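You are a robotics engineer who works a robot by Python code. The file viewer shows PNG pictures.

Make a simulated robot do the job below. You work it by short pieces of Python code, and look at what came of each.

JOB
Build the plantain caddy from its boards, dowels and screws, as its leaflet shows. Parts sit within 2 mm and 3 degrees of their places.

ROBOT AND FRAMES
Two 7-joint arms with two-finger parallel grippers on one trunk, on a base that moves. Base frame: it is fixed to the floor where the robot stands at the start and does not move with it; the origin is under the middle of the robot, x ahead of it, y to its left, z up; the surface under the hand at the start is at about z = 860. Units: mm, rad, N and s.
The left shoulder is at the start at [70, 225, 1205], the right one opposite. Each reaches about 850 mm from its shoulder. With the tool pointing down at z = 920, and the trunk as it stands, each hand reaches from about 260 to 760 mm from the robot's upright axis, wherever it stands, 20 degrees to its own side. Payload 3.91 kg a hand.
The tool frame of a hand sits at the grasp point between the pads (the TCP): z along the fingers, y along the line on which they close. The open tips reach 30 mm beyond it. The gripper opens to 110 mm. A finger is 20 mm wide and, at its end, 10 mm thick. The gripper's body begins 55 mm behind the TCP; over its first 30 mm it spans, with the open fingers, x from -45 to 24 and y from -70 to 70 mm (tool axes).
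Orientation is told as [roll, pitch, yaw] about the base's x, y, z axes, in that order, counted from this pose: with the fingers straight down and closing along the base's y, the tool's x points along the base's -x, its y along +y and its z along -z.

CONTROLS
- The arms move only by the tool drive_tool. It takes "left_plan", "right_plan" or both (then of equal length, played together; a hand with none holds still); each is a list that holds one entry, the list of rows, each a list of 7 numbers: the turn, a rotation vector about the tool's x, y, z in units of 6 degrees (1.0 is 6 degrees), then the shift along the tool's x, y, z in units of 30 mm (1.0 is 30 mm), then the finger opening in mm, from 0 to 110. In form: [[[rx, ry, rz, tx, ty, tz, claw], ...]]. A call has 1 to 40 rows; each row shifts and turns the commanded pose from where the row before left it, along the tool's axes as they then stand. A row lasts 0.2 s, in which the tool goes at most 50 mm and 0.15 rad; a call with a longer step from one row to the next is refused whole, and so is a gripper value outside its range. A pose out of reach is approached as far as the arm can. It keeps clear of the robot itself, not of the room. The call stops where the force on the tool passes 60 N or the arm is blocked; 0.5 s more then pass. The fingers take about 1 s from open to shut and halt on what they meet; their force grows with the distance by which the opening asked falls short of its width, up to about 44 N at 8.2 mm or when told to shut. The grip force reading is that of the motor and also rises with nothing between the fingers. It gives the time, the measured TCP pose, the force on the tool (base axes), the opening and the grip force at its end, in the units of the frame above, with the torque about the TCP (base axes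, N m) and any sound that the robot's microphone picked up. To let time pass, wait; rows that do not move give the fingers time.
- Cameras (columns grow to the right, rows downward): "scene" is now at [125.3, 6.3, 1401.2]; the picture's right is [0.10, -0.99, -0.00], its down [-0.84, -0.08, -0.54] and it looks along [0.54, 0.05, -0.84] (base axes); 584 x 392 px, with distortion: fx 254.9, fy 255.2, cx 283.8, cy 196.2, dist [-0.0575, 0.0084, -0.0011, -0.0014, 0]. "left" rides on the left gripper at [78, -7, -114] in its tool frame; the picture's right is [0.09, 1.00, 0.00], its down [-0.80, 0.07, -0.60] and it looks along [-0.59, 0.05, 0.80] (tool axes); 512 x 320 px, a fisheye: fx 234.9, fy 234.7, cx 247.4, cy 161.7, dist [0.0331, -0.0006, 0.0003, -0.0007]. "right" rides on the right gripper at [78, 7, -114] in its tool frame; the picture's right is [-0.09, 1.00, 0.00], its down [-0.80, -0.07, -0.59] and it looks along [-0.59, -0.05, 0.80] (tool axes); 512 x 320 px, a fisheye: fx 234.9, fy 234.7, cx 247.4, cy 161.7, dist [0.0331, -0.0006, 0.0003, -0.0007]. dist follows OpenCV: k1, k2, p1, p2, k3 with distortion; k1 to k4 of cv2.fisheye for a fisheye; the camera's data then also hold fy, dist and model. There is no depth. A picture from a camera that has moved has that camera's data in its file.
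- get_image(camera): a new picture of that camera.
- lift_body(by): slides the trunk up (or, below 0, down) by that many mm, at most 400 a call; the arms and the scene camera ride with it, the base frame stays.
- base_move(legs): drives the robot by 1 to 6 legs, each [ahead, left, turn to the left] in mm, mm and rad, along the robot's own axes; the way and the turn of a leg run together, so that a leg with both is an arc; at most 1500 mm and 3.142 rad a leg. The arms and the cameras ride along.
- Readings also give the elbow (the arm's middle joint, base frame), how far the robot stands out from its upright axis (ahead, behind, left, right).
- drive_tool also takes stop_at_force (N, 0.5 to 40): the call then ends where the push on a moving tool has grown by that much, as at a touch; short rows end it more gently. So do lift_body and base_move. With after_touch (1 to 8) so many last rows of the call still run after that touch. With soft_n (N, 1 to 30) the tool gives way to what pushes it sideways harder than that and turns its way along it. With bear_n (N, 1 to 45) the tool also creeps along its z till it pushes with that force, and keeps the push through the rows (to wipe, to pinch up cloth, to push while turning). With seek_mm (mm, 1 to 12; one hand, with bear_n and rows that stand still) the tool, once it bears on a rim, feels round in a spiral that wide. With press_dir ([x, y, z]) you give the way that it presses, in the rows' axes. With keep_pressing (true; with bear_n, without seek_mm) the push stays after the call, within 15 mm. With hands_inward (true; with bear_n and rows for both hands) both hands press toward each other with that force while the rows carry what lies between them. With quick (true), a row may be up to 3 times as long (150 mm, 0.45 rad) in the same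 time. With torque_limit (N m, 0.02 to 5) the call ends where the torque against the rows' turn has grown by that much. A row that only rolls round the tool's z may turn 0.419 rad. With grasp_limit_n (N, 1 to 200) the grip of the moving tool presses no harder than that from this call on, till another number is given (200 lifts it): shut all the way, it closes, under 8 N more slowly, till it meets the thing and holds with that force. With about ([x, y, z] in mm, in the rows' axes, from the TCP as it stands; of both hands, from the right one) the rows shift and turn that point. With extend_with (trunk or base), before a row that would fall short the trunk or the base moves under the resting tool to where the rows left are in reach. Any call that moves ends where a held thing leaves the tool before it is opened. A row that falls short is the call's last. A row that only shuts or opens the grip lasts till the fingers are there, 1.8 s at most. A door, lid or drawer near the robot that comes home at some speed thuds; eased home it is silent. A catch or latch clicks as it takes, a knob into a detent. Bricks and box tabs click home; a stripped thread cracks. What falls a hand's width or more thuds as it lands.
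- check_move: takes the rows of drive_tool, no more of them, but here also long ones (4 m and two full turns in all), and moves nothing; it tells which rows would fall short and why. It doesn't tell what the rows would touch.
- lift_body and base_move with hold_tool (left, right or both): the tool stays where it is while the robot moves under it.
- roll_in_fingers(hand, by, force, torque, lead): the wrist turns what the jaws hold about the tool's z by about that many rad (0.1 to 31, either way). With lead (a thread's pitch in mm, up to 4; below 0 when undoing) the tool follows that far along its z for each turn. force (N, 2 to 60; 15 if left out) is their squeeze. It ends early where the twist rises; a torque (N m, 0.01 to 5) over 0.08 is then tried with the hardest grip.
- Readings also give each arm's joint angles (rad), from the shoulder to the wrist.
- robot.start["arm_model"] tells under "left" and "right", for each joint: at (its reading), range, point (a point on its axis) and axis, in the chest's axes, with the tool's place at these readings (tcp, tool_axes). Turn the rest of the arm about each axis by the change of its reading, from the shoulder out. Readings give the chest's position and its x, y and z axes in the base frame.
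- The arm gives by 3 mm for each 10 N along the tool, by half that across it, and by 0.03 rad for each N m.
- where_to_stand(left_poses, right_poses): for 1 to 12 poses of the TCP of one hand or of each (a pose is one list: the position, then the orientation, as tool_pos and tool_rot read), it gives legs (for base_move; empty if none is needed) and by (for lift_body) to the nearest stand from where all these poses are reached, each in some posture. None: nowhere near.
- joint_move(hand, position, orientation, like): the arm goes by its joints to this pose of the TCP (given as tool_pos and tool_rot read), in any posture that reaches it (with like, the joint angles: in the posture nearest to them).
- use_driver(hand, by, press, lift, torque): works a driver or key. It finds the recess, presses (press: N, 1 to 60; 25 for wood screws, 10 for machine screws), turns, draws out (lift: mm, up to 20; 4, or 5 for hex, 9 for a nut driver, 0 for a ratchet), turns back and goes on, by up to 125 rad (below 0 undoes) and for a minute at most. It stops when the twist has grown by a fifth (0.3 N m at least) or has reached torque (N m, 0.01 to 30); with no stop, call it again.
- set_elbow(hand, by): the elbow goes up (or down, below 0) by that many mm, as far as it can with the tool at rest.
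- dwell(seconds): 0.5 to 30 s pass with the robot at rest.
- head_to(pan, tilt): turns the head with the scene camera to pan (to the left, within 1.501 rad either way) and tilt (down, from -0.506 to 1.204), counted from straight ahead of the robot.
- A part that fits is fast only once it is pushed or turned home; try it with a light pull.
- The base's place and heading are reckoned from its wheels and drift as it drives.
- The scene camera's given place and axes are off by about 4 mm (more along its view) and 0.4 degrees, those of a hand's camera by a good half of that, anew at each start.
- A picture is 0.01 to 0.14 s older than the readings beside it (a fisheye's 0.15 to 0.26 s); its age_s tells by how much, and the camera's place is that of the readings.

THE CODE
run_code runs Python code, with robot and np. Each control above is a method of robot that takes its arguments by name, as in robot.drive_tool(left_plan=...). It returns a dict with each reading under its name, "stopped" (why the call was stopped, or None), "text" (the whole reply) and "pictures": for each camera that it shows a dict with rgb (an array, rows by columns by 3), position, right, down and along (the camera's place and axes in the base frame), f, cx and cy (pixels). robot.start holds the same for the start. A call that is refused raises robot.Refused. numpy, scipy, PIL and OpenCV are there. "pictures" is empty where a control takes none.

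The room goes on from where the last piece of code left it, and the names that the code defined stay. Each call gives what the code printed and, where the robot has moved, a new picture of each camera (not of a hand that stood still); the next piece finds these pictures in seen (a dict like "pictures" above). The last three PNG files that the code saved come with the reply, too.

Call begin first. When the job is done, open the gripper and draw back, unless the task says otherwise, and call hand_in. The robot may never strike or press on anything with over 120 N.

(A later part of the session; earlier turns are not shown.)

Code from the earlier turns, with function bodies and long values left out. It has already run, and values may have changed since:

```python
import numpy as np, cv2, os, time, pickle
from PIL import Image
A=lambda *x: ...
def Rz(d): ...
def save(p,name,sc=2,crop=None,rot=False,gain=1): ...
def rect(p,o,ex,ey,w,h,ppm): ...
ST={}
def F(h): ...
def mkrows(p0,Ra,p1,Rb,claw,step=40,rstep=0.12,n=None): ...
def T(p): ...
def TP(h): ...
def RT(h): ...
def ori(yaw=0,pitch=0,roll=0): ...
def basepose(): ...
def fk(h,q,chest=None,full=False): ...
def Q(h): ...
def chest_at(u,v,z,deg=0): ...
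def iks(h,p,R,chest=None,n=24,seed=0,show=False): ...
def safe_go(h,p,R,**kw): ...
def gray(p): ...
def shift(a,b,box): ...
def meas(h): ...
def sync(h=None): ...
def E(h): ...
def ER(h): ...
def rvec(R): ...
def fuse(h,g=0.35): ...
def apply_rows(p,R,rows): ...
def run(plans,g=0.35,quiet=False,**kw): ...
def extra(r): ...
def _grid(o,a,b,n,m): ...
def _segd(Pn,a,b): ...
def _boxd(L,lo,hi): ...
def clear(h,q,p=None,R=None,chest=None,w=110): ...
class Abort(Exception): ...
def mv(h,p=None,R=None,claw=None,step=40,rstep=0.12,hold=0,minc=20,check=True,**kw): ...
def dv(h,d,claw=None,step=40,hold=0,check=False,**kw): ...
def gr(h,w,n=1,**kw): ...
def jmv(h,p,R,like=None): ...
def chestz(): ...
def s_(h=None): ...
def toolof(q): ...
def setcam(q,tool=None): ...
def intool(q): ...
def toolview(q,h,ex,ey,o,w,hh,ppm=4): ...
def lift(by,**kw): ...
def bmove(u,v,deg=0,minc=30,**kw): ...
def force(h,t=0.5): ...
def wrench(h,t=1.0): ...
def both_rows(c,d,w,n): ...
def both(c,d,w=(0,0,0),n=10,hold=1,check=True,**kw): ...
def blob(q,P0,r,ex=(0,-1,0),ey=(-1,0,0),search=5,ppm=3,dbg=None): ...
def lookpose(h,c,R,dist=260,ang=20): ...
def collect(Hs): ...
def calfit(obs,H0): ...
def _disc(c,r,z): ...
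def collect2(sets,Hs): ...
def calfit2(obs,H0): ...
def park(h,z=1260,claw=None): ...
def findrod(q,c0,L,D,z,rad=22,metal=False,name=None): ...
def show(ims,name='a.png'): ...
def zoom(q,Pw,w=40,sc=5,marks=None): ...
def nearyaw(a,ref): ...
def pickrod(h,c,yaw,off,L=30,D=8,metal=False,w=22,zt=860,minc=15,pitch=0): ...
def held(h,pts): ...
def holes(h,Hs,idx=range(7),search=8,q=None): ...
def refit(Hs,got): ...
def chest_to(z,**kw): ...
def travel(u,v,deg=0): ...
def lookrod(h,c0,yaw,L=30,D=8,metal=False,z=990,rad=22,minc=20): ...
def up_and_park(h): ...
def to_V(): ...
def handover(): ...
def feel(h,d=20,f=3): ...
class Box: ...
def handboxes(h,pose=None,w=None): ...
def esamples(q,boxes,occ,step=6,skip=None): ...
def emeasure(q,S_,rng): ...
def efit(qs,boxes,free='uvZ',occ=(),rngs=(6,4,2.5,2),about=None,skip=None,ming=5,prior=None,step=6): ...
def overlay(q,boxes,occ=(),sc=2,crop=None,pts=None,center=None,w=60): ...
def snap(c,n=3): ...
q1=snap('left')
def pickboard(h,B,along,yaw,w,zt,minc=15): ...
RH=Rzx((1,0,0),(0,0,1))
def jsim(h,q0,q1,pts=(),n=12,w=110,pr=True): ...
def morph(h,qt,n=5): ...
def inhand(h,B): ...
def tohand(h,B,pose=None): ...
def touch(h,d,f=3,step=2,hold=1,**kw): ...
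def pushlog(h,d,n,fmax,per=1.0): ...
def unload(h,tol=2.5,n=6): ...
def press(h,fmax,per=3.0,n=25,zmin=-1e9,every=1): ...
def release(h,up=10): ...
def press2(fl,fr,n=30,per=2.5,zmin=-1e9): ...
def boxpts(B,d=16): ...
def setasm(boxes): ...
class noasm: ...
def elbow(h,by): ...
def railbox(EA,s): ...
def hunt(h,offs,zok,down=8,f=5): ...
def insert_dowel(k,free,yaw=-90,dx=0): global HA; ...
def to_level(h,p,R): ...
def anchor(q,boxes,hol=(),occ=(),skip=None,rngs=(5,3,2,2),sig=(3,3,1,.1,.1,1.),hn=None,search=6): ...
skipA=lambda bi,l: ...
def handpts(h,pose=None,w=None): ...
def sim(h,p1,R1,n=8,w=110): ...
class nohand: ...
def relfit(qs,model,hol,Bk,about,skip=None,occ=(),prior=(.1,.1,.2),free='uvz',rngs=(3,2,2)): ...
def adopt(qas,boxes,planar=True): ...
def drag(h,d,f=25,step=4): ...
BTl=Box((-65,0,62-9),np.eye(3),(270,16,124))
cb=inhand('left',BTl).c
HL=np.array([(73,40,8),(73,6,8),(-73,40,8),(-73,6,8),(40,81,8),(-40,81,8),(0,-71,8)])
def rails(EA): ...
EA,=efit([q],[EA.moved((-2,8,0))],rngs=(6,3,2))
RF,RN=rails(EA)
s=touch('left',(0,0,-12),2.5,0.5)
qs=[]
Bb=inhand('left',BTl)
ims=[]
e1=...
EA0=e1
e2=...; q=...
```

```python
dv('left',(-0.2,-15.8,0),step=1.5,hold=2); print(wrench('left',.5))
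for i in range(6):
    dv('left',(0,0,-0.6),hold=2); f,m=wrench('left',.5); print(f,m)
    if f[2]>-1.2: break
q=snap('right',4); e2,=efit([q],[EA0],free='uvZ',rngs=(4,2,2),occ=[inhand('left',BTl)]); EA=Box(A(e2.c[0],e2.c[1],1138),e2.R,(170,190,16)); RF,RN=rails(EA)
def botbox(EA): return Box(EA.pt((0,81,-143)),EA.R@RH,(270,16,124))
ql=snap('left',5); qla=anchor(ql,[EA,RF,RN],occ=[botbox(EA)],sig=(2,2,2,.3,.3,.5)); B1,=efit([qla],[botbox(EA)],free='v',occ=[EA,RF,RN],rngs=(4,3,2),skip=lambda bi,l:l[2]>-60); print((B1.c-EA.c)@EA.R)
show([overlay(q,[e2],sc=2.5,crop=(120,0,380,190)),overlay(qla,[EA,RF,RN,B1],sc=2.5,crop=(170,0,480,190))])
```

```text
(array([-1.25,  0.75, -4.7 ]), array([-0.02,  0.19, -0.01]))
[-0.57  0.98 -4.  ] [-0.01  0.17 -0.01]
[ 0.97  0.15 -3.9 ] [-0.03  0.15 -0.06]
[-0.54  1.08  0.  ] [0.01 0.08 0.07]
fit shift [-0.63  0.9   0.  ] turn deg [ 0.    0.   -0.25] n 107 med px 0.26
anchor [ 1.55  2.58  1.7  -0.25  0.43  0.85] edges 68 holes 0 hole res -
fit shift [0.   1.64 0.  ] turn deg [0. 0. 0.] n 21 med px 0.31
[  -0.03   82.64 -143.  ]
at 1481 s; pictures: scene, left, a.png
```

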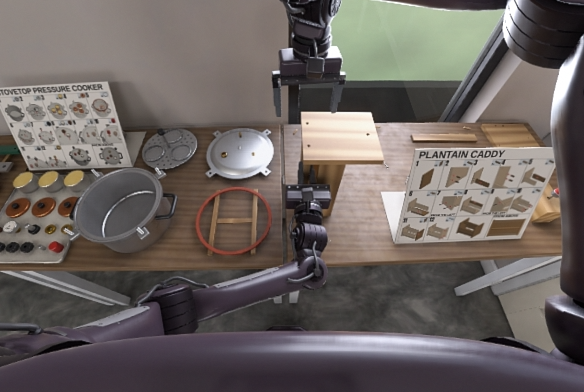

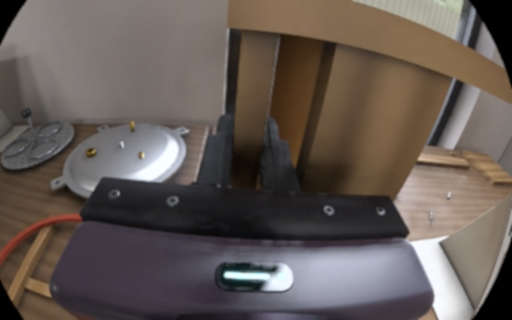

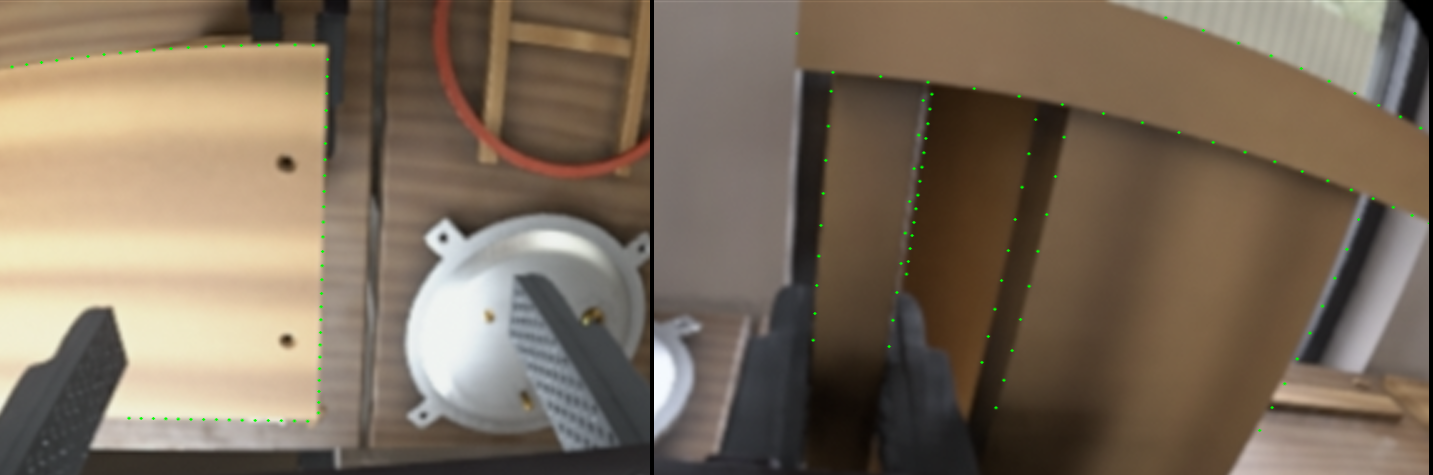

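```python
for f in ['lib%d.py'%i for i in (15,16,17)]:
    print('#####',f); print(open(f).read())
import inspect,types
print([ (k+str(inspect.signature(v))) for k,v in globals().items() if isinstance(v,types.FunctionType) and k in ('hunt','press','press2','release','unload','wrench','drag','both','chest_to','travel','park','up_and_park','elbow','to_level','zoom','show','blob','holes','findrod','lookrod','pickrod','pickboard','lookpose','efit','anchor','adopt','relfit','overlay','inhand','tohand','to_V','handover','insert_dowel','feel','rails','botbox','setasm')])
s_(); print(basepose(),chestz())
```

```text
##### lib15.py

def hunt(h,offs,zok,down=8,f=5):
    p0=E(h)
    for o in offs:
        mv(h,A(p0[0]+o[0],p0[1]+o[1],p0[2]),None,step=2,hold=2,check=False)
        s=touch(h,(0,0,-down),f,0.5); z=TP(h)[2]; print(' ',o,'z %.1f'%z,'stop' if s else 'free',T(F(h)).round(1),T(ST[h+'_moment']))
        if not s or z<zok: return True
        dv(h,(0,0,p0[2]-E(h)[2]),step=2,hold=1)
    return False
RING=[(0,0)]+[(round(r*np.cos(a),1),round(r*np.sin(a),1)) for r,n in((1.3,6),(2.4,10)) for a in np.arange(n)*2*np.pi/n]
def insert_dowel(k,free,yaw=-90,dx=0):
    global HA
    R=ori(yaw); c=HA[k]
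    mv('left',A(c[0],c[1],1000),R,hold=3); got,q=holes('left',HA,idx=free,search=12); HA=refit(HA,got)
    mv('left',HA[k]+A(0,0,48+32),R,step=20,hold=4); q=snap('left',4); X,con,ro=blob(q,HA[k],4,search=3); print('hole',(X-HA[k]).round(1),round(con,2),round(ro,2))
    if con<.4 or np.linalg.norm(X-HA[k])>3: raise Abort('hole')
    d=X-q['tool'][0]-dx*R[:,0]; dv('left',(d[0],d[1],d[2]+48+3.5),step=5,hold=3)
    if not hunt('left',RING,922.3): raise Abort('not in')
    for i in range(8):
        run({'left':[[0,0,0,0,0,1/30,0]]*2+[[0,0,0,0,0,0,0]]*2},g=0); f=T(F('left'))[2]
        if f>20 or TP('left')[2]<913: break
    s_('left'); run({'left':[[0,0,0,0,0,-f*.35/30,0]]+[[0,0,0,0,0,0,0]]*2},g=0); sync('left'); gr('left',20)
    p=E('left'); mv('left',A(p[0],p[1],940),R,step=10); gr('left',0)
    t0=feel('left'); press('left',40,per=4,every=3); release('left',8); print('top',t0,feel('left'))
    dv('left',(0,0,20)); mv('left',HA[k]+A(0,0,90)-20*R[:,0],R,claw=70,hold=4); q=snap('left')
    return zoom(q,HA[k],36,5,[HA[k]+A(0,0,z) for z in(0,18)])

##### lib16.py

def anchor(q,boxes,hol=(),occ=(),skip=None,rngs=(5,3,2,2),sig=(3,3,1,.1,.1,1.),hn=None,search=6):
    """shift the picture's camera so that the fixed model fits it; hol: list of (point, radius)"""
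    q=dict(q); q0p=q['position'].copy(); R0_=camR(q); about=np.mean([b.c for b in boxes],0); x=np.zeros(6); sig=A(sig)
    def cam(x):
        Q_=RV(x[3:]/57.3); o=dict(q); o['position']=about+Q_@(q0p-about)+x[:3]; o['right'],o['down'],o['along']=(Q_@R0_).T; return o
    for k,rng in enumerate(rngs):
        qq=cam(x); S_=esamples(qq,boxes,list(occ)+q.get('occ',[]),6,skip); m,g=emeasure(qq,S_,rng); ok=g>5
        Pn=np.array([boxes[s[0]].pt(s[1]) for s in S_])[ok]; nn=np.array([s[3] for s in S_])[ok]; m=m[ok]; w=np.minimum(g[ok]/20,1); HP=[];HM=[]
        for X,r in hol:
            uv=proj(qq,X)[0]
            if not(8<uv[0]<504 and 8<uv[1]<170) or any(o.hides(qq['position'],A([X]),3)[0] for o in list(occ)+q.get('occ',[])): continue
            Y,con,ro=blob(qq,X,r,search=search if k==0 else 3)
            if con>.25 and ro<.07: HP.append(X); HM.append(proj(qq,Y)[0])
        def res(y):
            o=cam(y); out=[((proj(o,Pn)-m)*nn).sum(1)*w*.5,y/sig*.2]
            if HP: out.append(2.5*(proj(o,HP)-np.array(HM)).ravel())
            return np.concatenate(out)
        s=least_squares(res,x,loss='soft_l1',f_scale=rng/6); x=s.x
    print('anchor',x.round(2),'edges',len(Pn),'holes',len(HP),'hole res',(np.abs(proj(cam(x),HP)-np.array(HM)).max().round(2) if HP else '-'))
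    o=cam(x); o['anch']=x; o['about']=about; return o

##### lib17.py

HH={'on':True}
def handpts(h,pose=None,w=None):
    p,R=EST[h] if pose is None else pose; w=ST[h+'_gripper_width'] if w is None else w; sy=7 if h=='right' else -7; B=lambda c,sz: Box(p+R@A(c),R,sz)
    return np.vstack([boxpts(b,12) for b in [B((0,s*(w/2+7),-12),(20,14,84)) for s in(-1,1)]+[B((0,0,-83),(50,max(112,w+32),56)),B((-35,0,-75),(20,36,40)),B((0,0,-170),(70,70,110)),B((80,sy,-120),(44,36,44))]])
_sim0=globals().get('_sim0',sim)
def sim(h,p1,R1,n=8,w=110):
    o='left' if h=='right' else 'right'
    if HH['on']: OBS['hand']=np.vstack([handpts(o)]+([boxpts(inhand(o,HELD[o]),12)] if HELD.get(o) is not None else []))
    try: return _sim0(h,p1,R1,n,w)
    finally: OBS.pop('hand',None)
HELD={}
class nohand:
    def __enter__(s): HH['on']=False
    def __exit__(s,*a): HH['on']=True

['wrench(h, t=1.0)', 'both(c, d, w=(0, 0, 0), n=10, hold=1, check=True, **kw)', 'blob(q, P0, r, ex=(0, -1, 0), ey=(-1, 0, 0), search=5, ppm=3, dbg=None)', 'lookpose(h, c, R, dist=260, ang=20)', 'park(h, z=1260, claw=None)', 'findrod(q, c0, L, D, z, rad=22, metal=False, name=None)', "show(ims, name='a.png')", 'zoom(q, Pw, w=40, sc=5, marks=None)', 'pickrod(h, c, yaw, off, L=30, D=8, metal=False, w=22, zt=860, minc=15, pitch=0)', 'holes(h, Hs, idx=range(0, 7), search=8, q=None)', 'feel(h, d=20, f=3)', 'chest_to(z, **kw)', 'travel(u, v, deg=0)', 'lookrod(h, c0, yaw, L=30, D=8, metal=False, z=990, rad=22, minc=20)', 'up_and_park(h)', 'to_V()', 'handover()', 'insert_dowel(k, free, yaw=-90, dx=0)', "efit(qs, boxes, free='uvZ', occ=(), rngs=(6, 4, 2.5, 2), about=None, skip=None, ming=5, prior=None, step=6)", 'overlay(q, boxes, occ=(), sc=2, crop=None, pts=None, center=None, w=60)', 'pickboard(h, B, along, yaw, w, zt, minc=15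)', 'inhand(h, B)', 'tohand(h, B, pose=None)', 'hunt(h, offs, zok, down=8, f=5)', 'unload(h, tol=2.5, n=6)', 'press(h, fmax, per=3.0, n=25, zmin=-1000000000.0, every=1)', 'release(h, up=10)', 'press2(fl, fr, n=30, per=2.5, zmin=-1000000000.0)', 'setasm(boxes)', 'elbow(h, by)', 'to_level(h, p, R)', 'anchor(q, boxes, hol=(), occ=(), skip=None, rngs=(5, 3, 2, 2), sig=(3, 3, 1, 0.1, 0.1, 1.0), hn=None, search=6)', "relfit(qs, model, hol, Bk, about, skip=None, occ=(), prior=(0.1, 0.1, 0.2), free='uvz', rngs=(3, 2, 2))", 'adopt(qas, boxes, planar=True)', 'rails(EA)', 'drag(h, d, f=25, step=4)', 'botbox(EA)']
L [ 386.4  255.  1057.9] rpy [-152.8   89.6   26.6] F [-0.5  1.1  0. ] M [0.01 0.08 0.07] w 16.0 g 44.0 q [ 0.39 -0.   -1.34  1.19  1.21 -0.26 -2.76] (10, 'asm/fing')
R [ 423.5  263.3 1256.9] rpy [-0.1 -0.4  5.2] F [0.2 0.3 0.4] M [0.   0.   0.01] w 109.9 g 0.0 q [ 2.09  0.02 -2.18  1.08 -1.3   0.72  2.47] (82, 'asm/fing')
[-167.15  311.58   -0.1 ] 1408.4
at 1481 s; pictures: none, as the robot has not moved
```

```python
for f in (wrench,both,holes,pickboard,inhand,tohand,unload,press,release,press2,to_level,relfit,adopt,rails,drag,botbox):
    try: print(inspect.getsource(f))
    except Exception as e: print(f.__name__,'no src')
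print(EA,botbox(EA),inhand('left',BTl),HL)
qs_=snap('scene'); ql=snap('left'); qr=snap('right')
save(qs_,'a.png',2); save(ql,'b.png',2); save(qr,'c.png',2)
```

```text
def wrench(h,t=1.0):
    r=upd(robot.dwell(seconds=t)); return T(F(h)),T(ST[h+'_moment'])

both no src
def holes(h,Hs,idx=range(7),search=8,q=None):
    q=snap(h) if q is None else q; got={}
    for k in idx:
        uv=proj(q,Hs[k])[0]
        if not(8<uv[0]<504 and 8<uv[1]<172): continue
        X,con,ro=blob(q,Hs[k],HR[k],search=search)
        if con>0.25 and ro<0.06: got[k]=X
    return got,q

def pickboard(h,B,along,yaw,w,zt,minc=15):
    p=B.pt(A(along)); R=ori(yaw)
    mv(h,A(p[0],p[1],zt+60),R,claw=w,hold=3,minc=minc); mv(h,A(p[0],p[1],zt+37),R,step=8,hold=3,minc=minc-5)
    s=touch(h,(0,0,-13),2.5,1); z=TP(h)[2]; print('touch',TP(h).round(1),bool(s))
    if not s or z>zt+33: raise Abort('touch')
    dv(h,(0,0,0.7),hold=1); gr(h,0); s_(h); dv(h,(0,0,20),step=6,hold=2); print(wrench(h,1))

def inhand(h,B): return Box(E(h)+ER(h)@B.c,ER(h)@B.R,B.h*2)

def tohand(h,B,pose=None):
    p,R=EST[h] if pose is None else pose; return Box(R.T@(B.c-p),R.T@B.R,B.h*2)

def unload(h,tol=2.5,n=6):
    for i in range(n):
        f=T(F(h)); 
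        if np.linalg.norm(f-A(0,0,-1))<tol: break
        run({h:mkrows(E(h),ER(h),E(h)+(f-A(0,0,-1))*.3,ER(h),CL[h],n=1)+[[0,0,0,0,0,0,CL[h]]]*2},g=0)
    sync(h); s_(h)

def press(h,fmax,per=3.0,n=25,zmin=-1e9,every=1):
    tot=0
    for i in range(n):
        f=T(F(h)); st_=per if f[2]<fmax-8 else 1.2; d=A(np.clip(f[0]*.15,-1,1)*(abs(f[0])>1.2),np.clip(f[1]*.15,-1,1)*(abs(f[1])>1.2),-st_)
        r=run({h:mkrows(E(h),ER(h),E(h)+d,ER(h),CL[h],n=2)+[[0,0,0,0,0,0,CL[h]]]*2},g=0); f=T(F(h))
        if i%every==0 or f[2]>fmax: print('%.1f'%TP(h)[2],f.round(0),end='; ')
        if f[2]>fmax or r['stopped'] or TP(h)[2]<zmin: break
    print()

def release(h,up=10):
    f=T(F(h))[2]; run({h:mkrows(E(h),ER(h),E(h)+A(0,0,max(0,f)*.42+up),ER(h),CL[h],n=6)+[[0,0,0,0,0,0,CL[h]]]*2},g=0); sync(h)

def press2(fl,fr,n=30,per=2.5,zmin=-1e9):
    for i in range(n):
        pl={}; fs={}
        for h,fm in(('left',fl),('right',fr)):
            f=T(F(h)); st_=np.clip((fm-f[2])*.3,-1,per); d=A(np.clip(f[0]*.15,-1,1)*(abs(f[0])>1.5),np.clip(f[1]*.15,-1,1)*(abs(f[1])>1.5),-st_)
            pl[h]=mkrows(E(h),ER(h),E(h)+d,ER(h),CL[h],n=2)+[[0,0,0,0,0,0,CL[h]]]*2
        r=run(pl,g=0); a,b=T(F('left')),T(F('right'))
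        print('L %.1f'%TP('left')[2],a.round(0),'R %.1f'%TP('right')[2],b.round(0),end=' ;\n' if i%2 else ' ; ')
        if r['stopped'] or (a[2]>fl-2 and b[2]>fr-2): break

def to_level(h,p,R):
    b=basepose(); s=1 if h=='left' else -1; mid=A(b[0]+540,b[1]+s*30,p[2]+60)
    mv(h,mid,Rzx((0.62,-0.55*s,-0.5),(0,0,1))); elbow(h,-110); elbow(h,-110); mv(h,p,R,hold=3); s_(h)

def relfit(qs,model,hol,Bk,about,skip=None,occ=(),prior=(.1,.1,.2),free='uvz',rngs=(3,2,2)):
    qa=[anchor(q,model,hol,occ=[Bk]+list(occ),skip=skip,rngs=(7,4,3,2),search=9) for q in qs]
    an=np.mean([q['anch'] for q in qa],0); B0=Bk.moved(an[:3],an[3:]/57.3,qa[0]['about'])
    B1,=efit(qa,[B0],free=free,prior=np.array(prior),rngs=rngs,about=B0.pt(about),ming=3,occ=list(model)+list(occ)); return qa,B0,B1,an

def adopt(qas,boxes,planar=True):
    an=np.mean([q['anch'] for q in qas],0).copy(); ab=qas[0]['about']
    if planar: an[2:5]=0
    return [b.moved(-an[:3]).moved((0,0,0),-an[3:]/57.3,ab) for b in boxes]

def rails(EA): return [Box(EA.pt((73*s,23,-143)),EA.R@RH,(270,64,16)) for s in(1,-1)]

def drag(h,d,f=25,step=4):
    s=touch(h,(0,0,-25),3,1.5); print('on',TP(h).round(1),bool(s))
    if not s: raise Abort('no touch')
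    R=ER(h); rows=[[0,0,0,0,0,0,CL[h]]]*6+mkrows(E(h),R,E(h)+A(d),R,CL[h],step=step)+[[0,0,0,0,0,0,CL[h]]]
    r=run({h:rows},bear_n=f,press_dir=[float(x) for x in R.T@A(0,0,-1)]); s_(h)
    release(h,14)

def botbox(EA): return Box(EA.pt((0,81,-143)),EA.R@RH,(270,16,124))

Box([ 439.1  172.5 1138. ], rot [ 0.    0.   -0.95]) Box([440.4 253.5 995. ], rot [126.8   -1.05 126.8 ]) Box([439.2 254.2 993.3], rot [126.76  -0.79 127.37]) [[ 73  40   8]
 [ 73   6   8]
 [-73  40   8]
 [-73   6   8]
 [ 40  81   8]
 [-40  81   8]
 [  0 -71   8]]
at 1481 s; pictures: a.png, b.png, c.png
```

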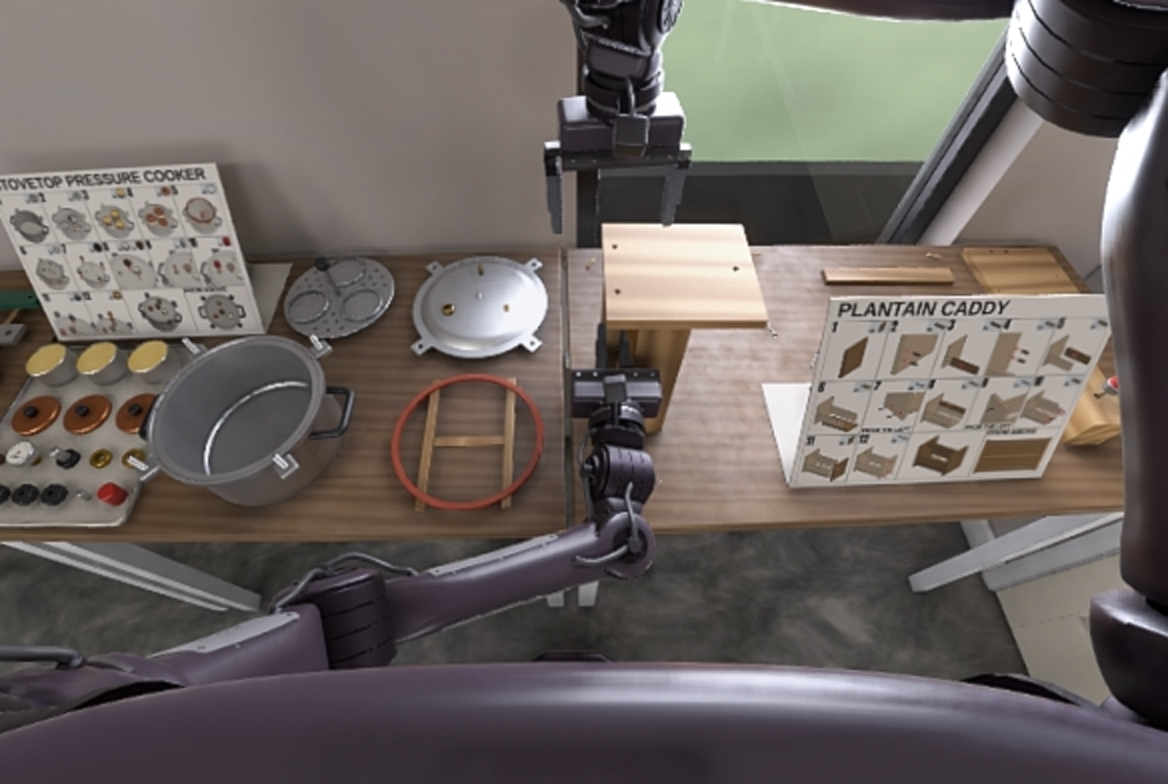

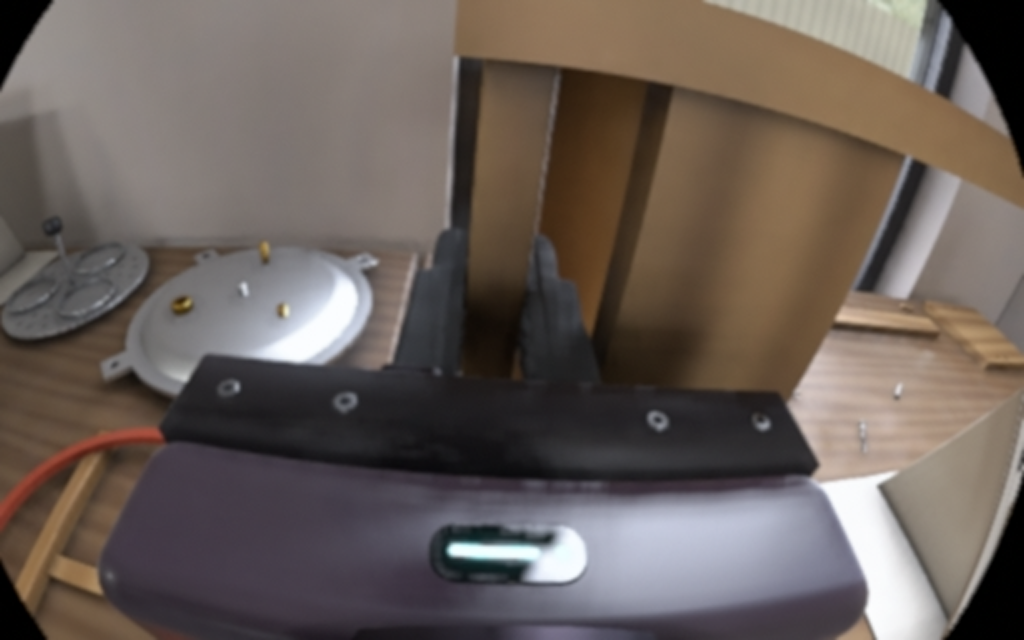

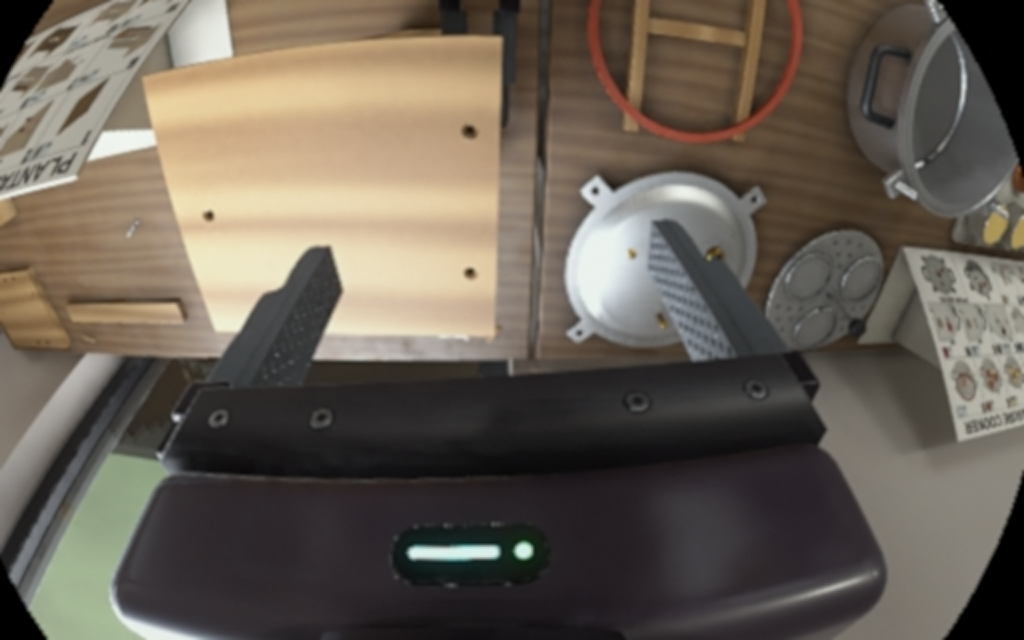

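```python
print({k:v for k,v in ST.items() if 'trunk' in k or 'stands' in k})
ql=snap('left',5)
cam=ql['position']; print('cam',cam.round(1))
# rectified on End A's near face and on the board's near edge
uA=EA.pt((-85,95,0))[0]; uB=botbox(EA).c[0]-62+1.3
imA=rect(ql,(uA,285,1150),(0,-1,0),(0,0,-1),60,50,10); imB=rect(ql,(uB,285,1140),(0,-1,0),(0,0,-1),60,50,10)
show([imA,imB],'a.png')
def edgepos(prof,x0,x1,ppm):
    g=np.linalg.norm(np.gradient(cv2.GaussianBlur(prof[None].astype(np.float32),(0,0),ppm*.25)[0],axis=0),axis=1); i0,i1=int(x0*ppm),int(x1*ppm); i=i0+g[i0:i1].argmax()
    a,b,c=g[i-1:i+2]; return (i+.5*(a-c)/(a-2*b+c))/ppm,b*ppm
for z in(1142,1138,1134):
    r=int((1150-z)*10); print('A corner',z,np.round(285-edgepos(imA[r-10:r+10].mean(0),10,25,10)[0],2))
for z in(1122,1115,1105,1095):
    r=int((1140-z)*10); pr=imB[r-15:r+15].mean(0); print('B',z,[np.round(285-edgepos(pr,a,b,10)[0],2) for a,b in((19,27),(34,44))])
print('model corner',EA.pt((-85,95,0)).round(1),'board outer',EA.pt((-62,89,0)).round(1))
for h in('right',):
  for cz in (1410,1500):
    print(cz,[round(o[0],2) for o in iks(h,(440,253,1370),ori(140),chest_at(-100,400,cz),n=10)])
```

```text
{'trunk travel left (down, up)': [-902.0, 38.0], 'stands out': [641.0, 265.0, 283.0, 295.0]}
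cam [ 271.   261.7 1133.9]
A corner 1142 nan
A corner 1138 267.19
A corner 1134 267.21
B 1122 [np.float64(262.13), np.float64(244.9)]
B 1115 [np.float64(262.18), np.float64(244.99)]
B 1105 [np.float64(262.35), np.float64(245.1)]
B 1095 [np.float64(262.54), np.float64(245.27)]
model corner [ 355.7  268.9 1138. ] board outer [ 378.6  262.6 1138. ]
1410 [np.float64(0.15)]
1500 [np.float64(0.2)]
at 1481 s; pictures: a.png
```

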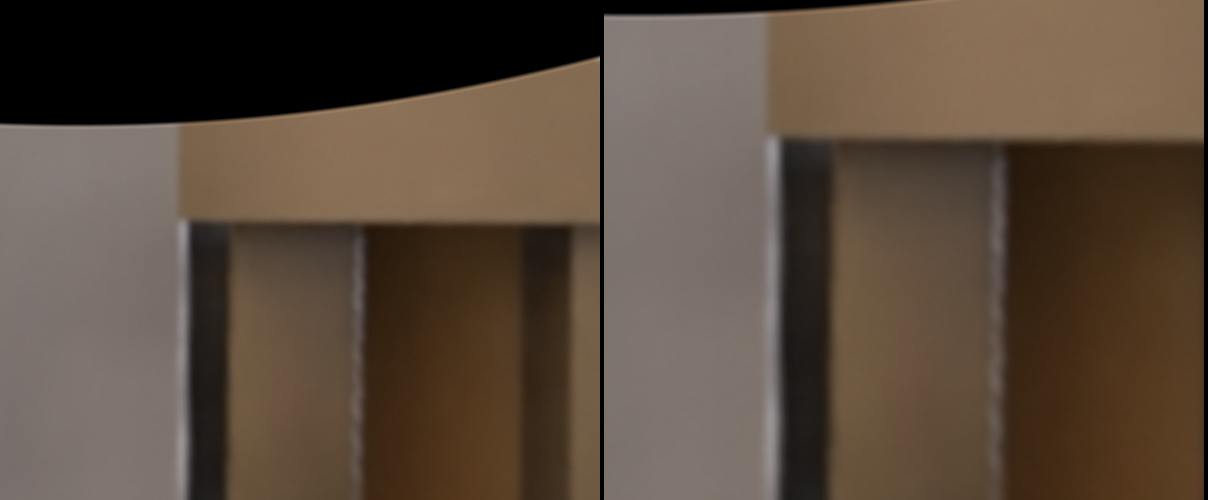

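```python
mv('right',(470,262,1250),ori(100)); 
mv('right',(540,262,1235),ori(180),hold=3); s_('right')
q1=snap('right',4)
BB=inhand('left',BTl); RF,RN=rails(EA)
Image.fromarray(overlay(q1,[EA,RF,RN,BB],sc=2.5)).save('a.png')
```

```text
Traceback (most recent call last):
  File "code132", line 2, in <module>
    mv('right',(540,262,1235),ori(180),hold=3); s_('right')
    ~~^^^^^^^^^^^^^^^^^^^^^^^^^^^^^^^^^^^^^^^^
Abort: reach: right hand would fall short: row 3, 4, 5, 6, 7, 8, 9, 11 (row 3: joint 3 at its end (1 is at the shoulder); short by 6.0 mm and 0.087 rad; another posture of the arm reaches the last pose; with extend_with the robot looks for a place from which the rows are in reach)
at 1484 s; pictures: scene, right
```

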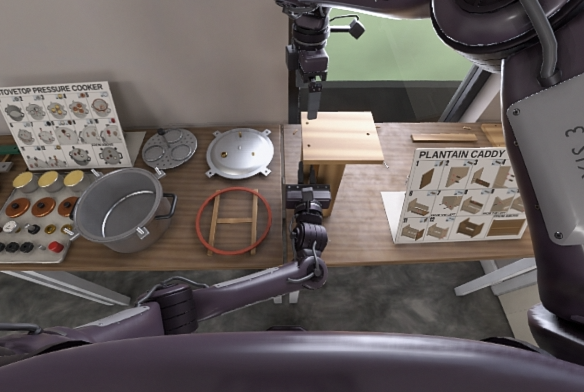

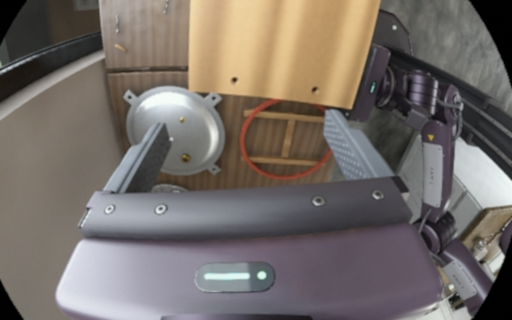

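```python
mv('right',(440,262,1240),ori(185)); mv('right',(440,275,1225),ori(270),hold=2)
for v in (310,300,290,280):
    try:
        mv('right',(440,v,1200),ori(270),hold=3,minc=12); break
    except Abort as e: print(v,str(e)[:150])
s_('right')
q1=snap('right',4)
BB=inhand('left',BTl); RF,RN=rails(EA)
Image.fromarray(overlay(q1,[EA,RF,RN,BB],sc=2.5)).save('a.png')
```

```text
R [ 437.9  309.6 1199.3] rpy [  0.1   0.1 -90.1] F [-0.5 -0.1 -1. ] M [-0.01 -0.02  0.01] w 109.9 g 0.0 q [ 1.98 -0.17 -2.33  0.9  -1.14  0.81 -2.05] (42, 'asm/fing')
at 1491 s; pictures: scene, right, left, a.png
```

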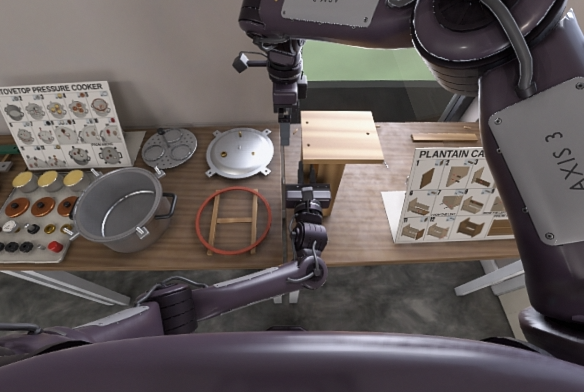

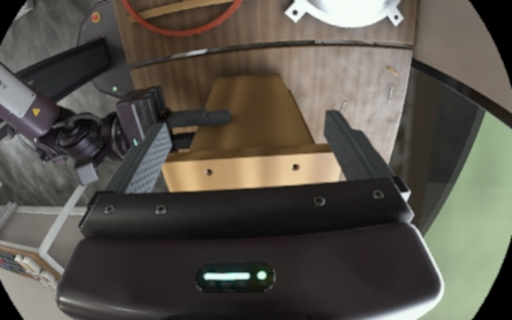

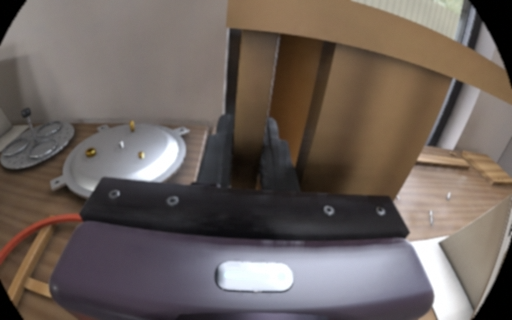

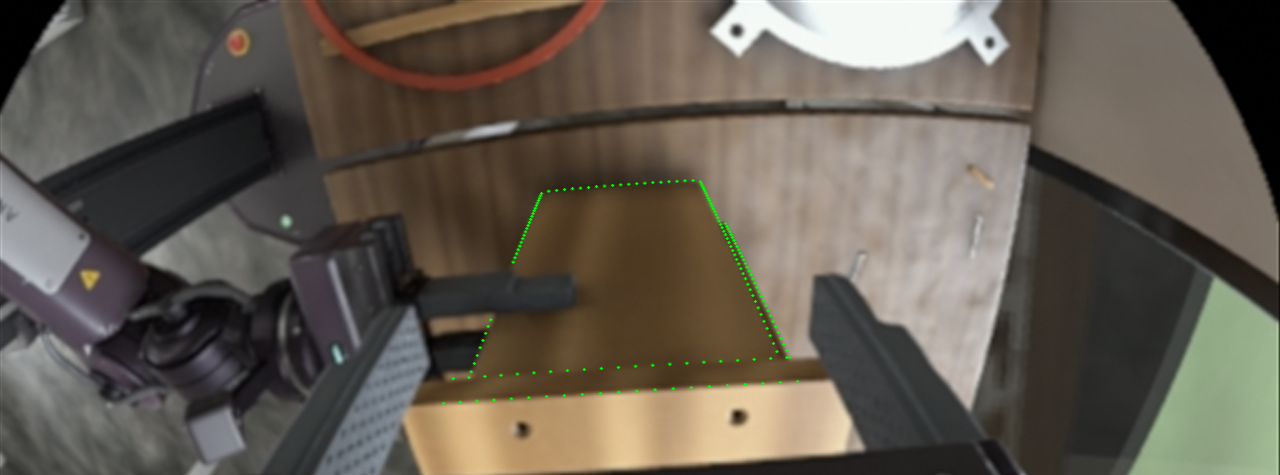

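```python
HT=np.array([EA.pt((x,y,8)) for x,y in((40,81),(-40,81),(0,-71))])
hs=[blob(q1,HT[k],3.0,search=5) for k in(0,1)]; print([(h[0].round(2),round(h[1],2),round(h[2],2)) for h in hs], HT.round(1))
ex=EA.R[:,0]; o=EA.pt((-100,90.4,8))
im=rect(q1,o,ex,(0,0,-1),200,130,5); Image.fromarray(np.clip(im*1.6,0,255).astype(np.uint8)).save('a.png')
for z in(30,38,46,54,62,70,100,120):
    pr=im[z*5-15:z*5+15].mean(0); print(z,[np.round(A(edgepos(pr,a,b,5))-(100,0),1) for a,b in((33,44),(156,165))])
im2=rect(q1,EA.pt((-100,110,8)),ex,-EA.R[:,1],200,50,5); Image.fromarray(im2).save('b.png')
for y in(22,28,34):
    pr=im2[y*5-10:y*5+10].mean(0); print(y,[np.round(A(edgepos(pr,a,b,5))-(100,0),1) for a,b in((8,22),(178,192))])
```

```text
[(array([ 480.32,  252.23, 1146.  ]), np.float64(0.73), np.float64(0.01)), (array([ 400.76,  253.65, 1146.  ]), np.float64(0.65), np.float64(0.01))] [[ 480.4  252.9 1146. ]
 [ 400.4  254.2 1146. ]
 [ 437.9  101.6 1146. ]]
30 [array([-62.3,  19.4]), array([63.1, 65.9])]
38 [array([-62.6,  25.7]), array([63. , 67.5])]
46 [array([-62.4,  27.5]), array([63. , 61.1])]
54 [array([-62.6,  29.9]), array([63.1, 54.2])]
62 [array([-63.1,  10.6]), array([63. , 54.9])]
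70 [array([-61.5,  29.4]), array([62.9, 58.4])]
100 [array([-56.8,   7.3]), array([63.2, 47. ])]
120 [array([-59.9,   6.5]), array([63.2, 40.2])]
22 [array([-85.2,  34.4]), array([77.8, 67.4])]
28 [array([-85.7,  72.3]), array([81. , 86.2])]
34 [array([-85.9,  63.7]), array([84.3, 92.1])]
at 1491 s; pictures: a.png, b.png
```

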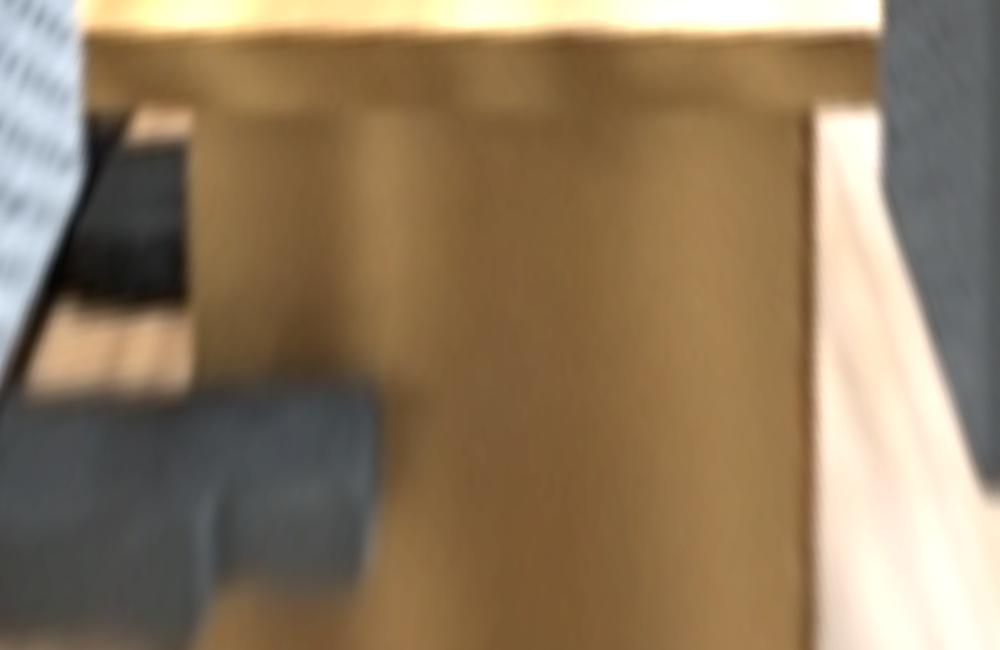

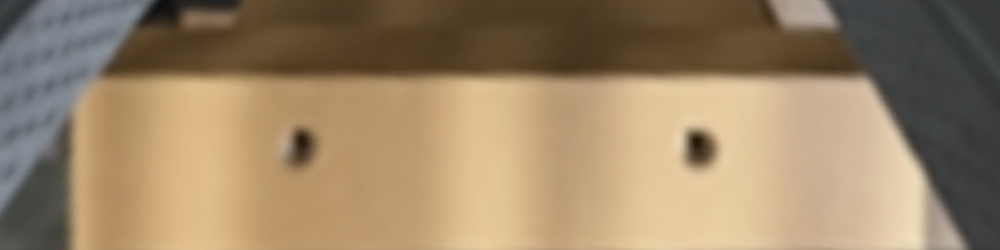

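```python
def gapL(show_=True):
    ql=snap('left',5)
    uA=EA.pt((-85,95,0))[0]; uB=botbox(EA).c[0]-62+1.0
    imA=rect(ql,(uA,285,1150),(0,-1,0),(0,0,-1),80,110,10); imB=rect(ql,(uB,285,1140),(0,-1,0),(0,0,-1),80,100,10)
    a=np.mean([285-edgepos(imA[r-10:r+10].mean(0),10,25,10)[0] for r in(130,170)])
    b=[285-edgepos(imB[r-15:r+15].mean(0),20.5,27,10)[0] for r in(180,250,350,450)]
    print('corner %.2f'%a,'board',np.round(b,2),'-> y %.2f'%(95-(a-0.4-(b[0]-8))))
    uR=EA.pt((-81,55,0))[0]; imR=rect(ql,(uR,250,1140),(0,-1,0),(0,0,-1),100,140,5)
    print('rail',[[round(250-edgepos(imR[r-10:r+10].mean(0),x0,x1,5)[0],1) for x0,x1 in((19,27),(80,92))] for r in(100,200,300,400,500)])
    if show_: show([imA[::2,::2],imB[::2,::2],imR],'a.png')
gapL(False)
run({'left':mkrows(E('left'),ER('left'),E('left')+A(0,-1.2,0),ER('left'),0,n=3)+[[0,0,0,0,0,0,0]]*3},g=0); s_('left'); gapL()
```

```text
corner 267.64 board [262.32 262.39 262.5  262.73] -> y 82.08
rail [[np.float64(227.1), np.float64(158.8)], [np.float64(227.2), np.float64(158.8)], [np.float64(227.4), np.float64(161.8)], [np.float64(229.0), np.float64(162.0)], [np.float64(228.2), np.float64(152.3)]]
L [ 386.5  254.6 1057.9] rpy [-141.3   89.5   38.2] F [-1.5  1.3  0. ] M [ 0.13  0.07 -0.04] w 16.0 g 44.1 q [ 0.39 -0.   -1.34  1.2   1.21 -0.27 -2.77] (9, 'asm/fing')
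corner 268.35 board [261.95 262.07 262.3  262.51] -> y 81.00
rail [[np.float64(227.9), np.float64(159.1)], [np.float64(228.1), np.float64(159.0)], [np.float64(228.1), np.float64(162.9)], [np.float64(229.0), np.float64(163.2)], [np.float64(230.9), np.float64(159.0)]]
at 1493 s; pictures: scene, left, a.png
```

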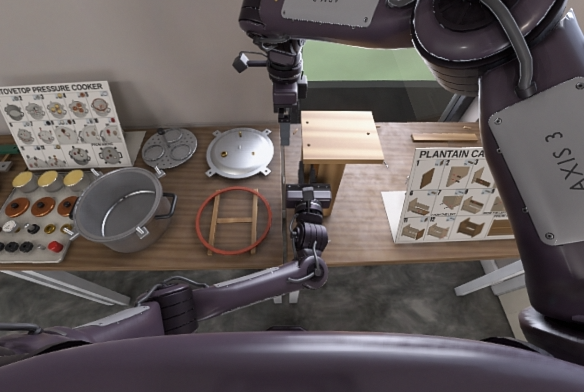

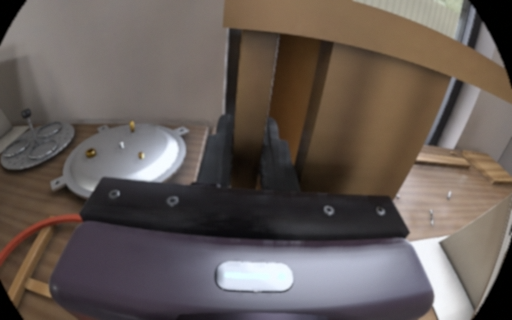

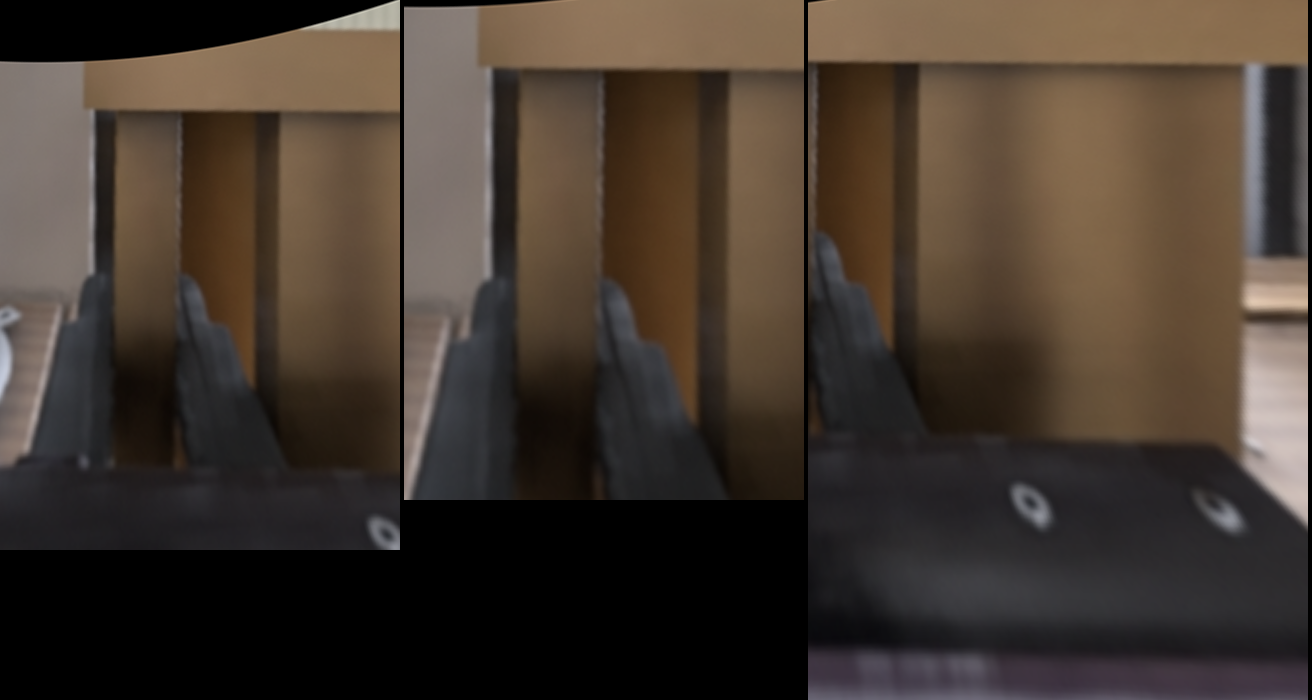

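```python
print('tool axes',RT('left').round(4).tolist(), 'est',np.degrees(ER('left')[2,1]).round(2),'meas',np.degrees(RT('left')[2,1]).round(2), 'fk',np.degrees(fk('left',Q('left'))[1][2,1]).round(2))
def foot():
    q=snap('right',4); ex=EA.R[:,0]; ey=EA.R[:,1]
    im=rect(q,EA.pt((-100,120,-278)),ex,-ey,200,60,4); im2=rect(q,EA.pt((-100,120,8)),ex,-ey,200,60,4)
    print('foot',[round(120-edgepos(im[:,c-25:c+25].mean(1),20,38,4)[0],1) for c in(220,400,580)],'top edge',[round(120-edgepos(im2[:,c-25:c+25].mean(1),20,32,4)[0],1) for c in(220,400,580)])
    Image.fromarray(np.vstack([np.clip(im*2.2,0,255).astype(np.uint8),im2])).save('a.png')
foot(); print(wrench('left',1))
```

```text
tool axes [[-0.0069, -0.0084, 0.9999], [-0.0054, -0.9999, -0.0084], [1.0, -0.0055, 0.0069]] est -0.15 meas -0.31 fk -0.23
foot [np.float64(89.8), np.float64(88.4), np.float64(99.6)] top edge [np.float64(95.2), np.float64(95.3), np.float64(95.3)]
(array([-1.42,  0.9 ,  0.2 ]), array([ 0.05,  0.04, -0.02]))
at 1494 s; pictures: scene, a.png
```

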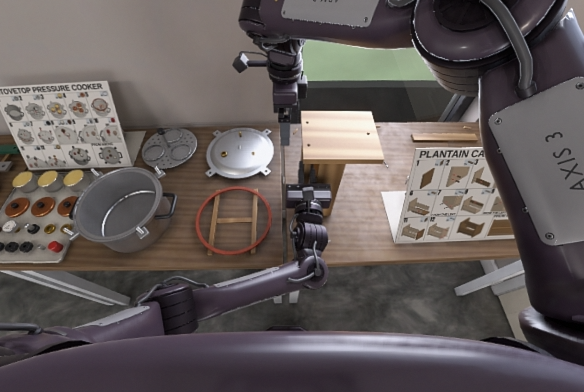

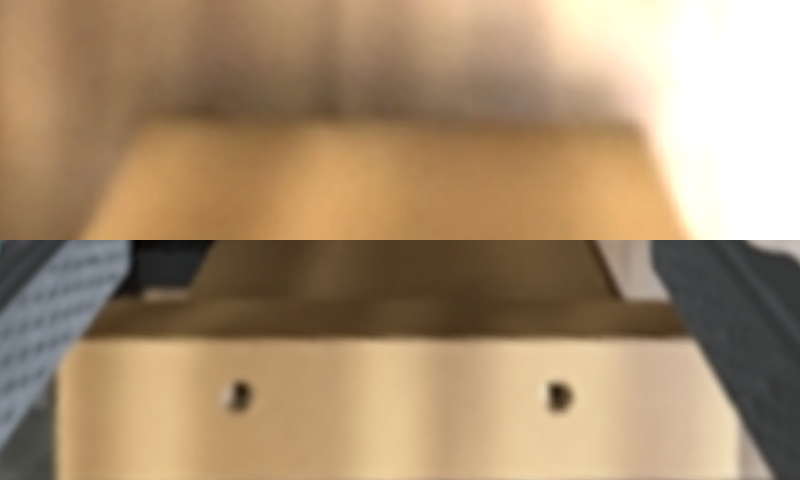

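```python
gr('left',17.5,2); gr('left',21,3); s_('left'); gapL(False)
dv('left',(-25,0.2,0),step=4,hold=2); s_('left')
dv('left',(-25,0.2,0),step=6,hold=2); s_('left')
ql=snap('left',4); BB=botbox(EA)
Image.fromarray(overlay(ql,[EA,RF,RN,BB],sc=2.5)).save('a.png')
```

```text
L [ 386.8  254.  1057.8] rpy [-130.3   89.6   49. ] F [-0.3  0.2 -0.9] M [ 0.02 -0.01  0.  ] w 20.5 g 0.1 q [ 0.39 -0.   -1.34  1.2   1.21 -0.27 -2.77] (0, 'asm/fing')
corner 268.67 board [263.51 263.49 263.6  263.65] -> y 82.24
rail [[np.float64(228.3), np.float64(158.8)], [np.float64(228.5), np.float64(158.8)], [np.float64(228.7), np.float64(164.1)], [np.float64(226.4), np.float64(164.5)], [np.float64(224.8), np.float64(161.3)]]
L [ 361.9  254.1 1058.7] rpy [142.9  89.8 -37.7] F [-0.4  0.8 -0.5] M [-0.01  0.    0.01] w 20.5 g 0.1 q [ 0.35  0.01 -1.37  1.26  1.26 -0.26 -2.81] (0, 'asm/fing')
L [ 335.9  255.1 1056.6] rpy [141.6  89.7 -38.9] F [-0.7 -1.  -1.1] M [ 0.03  0.   -0.02] w 20.5 g 0.0 q [ 0.31  0.03 -1.4   1.32  1.31 -0.24 -2.85] (0, 'asm/fing')
at 1499 s; pictures: scene, left, a.png
```

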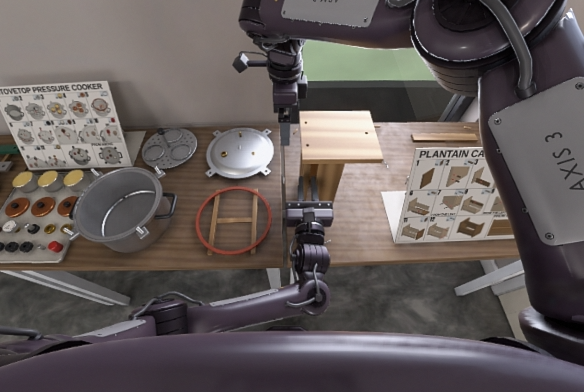

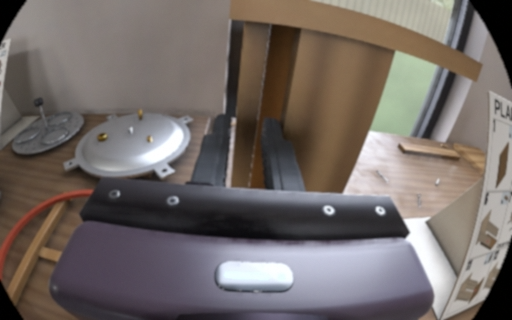

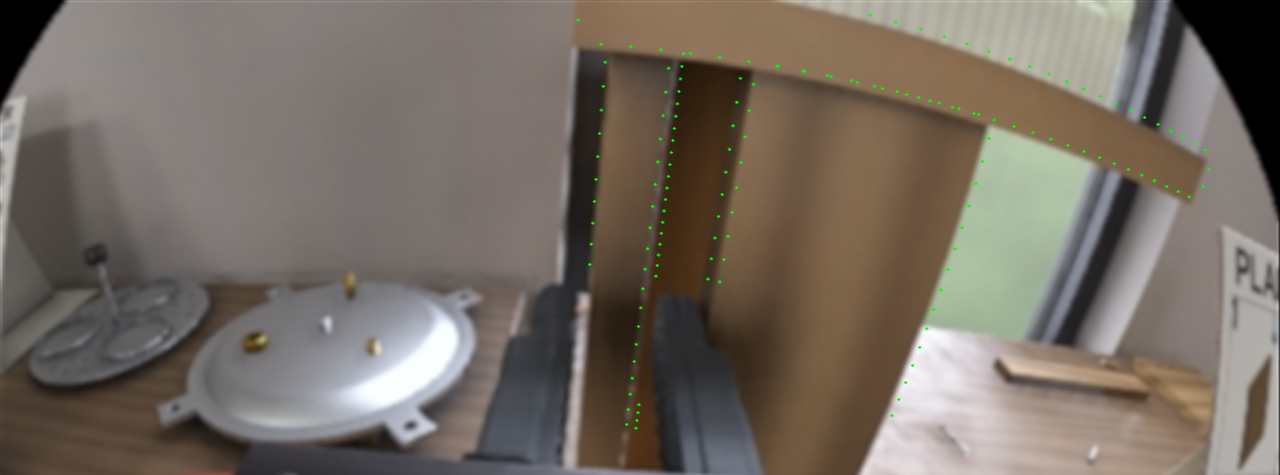

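```python
def gapL(show_=True):
    ql=snap('left',5)
    uA=EA.pt((-85,95,0))[0]; uB=botbox(EA).c[0]-62+1.0
    imA=rect(ql,(uA,285,1150),(0,-1,0),(0,0,-1),80,110,10); imB=rect(ql,(uB,285,1140),(0,-1,0),(0,0,-1),80,110,10)
    a=np.mean([285-edgepos(imA[r-10:r+10].mean(0),10,25,10)[0] for r in(130,170)]); x0=285-a
    b=[285-edgepos(imB[r-15:r+15].mean(0),x0+3.6,x0+10,10)[0] for r in(180,250,350,450,550)]
    print('corner %.2f'%a,'board',np.round(b,2),'-> y %.2f'%(95-(a-0.4-(b[0]-8))))
    if show_: show([imA[::2,::2],imB[::2,::2]],'a.png')
gapL(); 
q1=snap('right',4); ex=EA.R[:,0]
im=rect(q1,EA.pt((-100,89,8)),ex,(0,0,-1),200,130,5); Image.fromarray(np.clip(im*1.6,0,255).astype(np.uint8)).save('b.png')
for z in(30,46,62,100,120):
    pr=im[z*5-15:z*5+15].mean(0); print(z,[np.round(A(edgepos(pr,a,b,5))-(100,0),1) for a,b in((30,44),(154,168))])
hs=[blob(q1,HT[k],3.0,search=5) for k in(0,1)]; print([(h[0]-HT[k]).round(2) for k,h in enumerate(hs)])
```

```text
corner 269.76 board [261.68 261.72 261.92 262.06 262.19] -> y 79.33
30 [array([-64.2,  22.1]), array([65.2, 17. ])]
46 [array([-64.4,  35.4]), array([65.2, 64.5])]
62 [array([-66.4,   4.2]), array([65.4, 53.9])]
100 [array([-63.6,  19.6]), array([65.2, 52.1])]
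120 [array([-65.3,  10.1]), array([65.3, 42.8])]
[array([-0.77,  3.6 ,  0.  ]), array([-0.05,  2.51,  0.  ])]
at 1499 s; pictures: a.png, b.png
```

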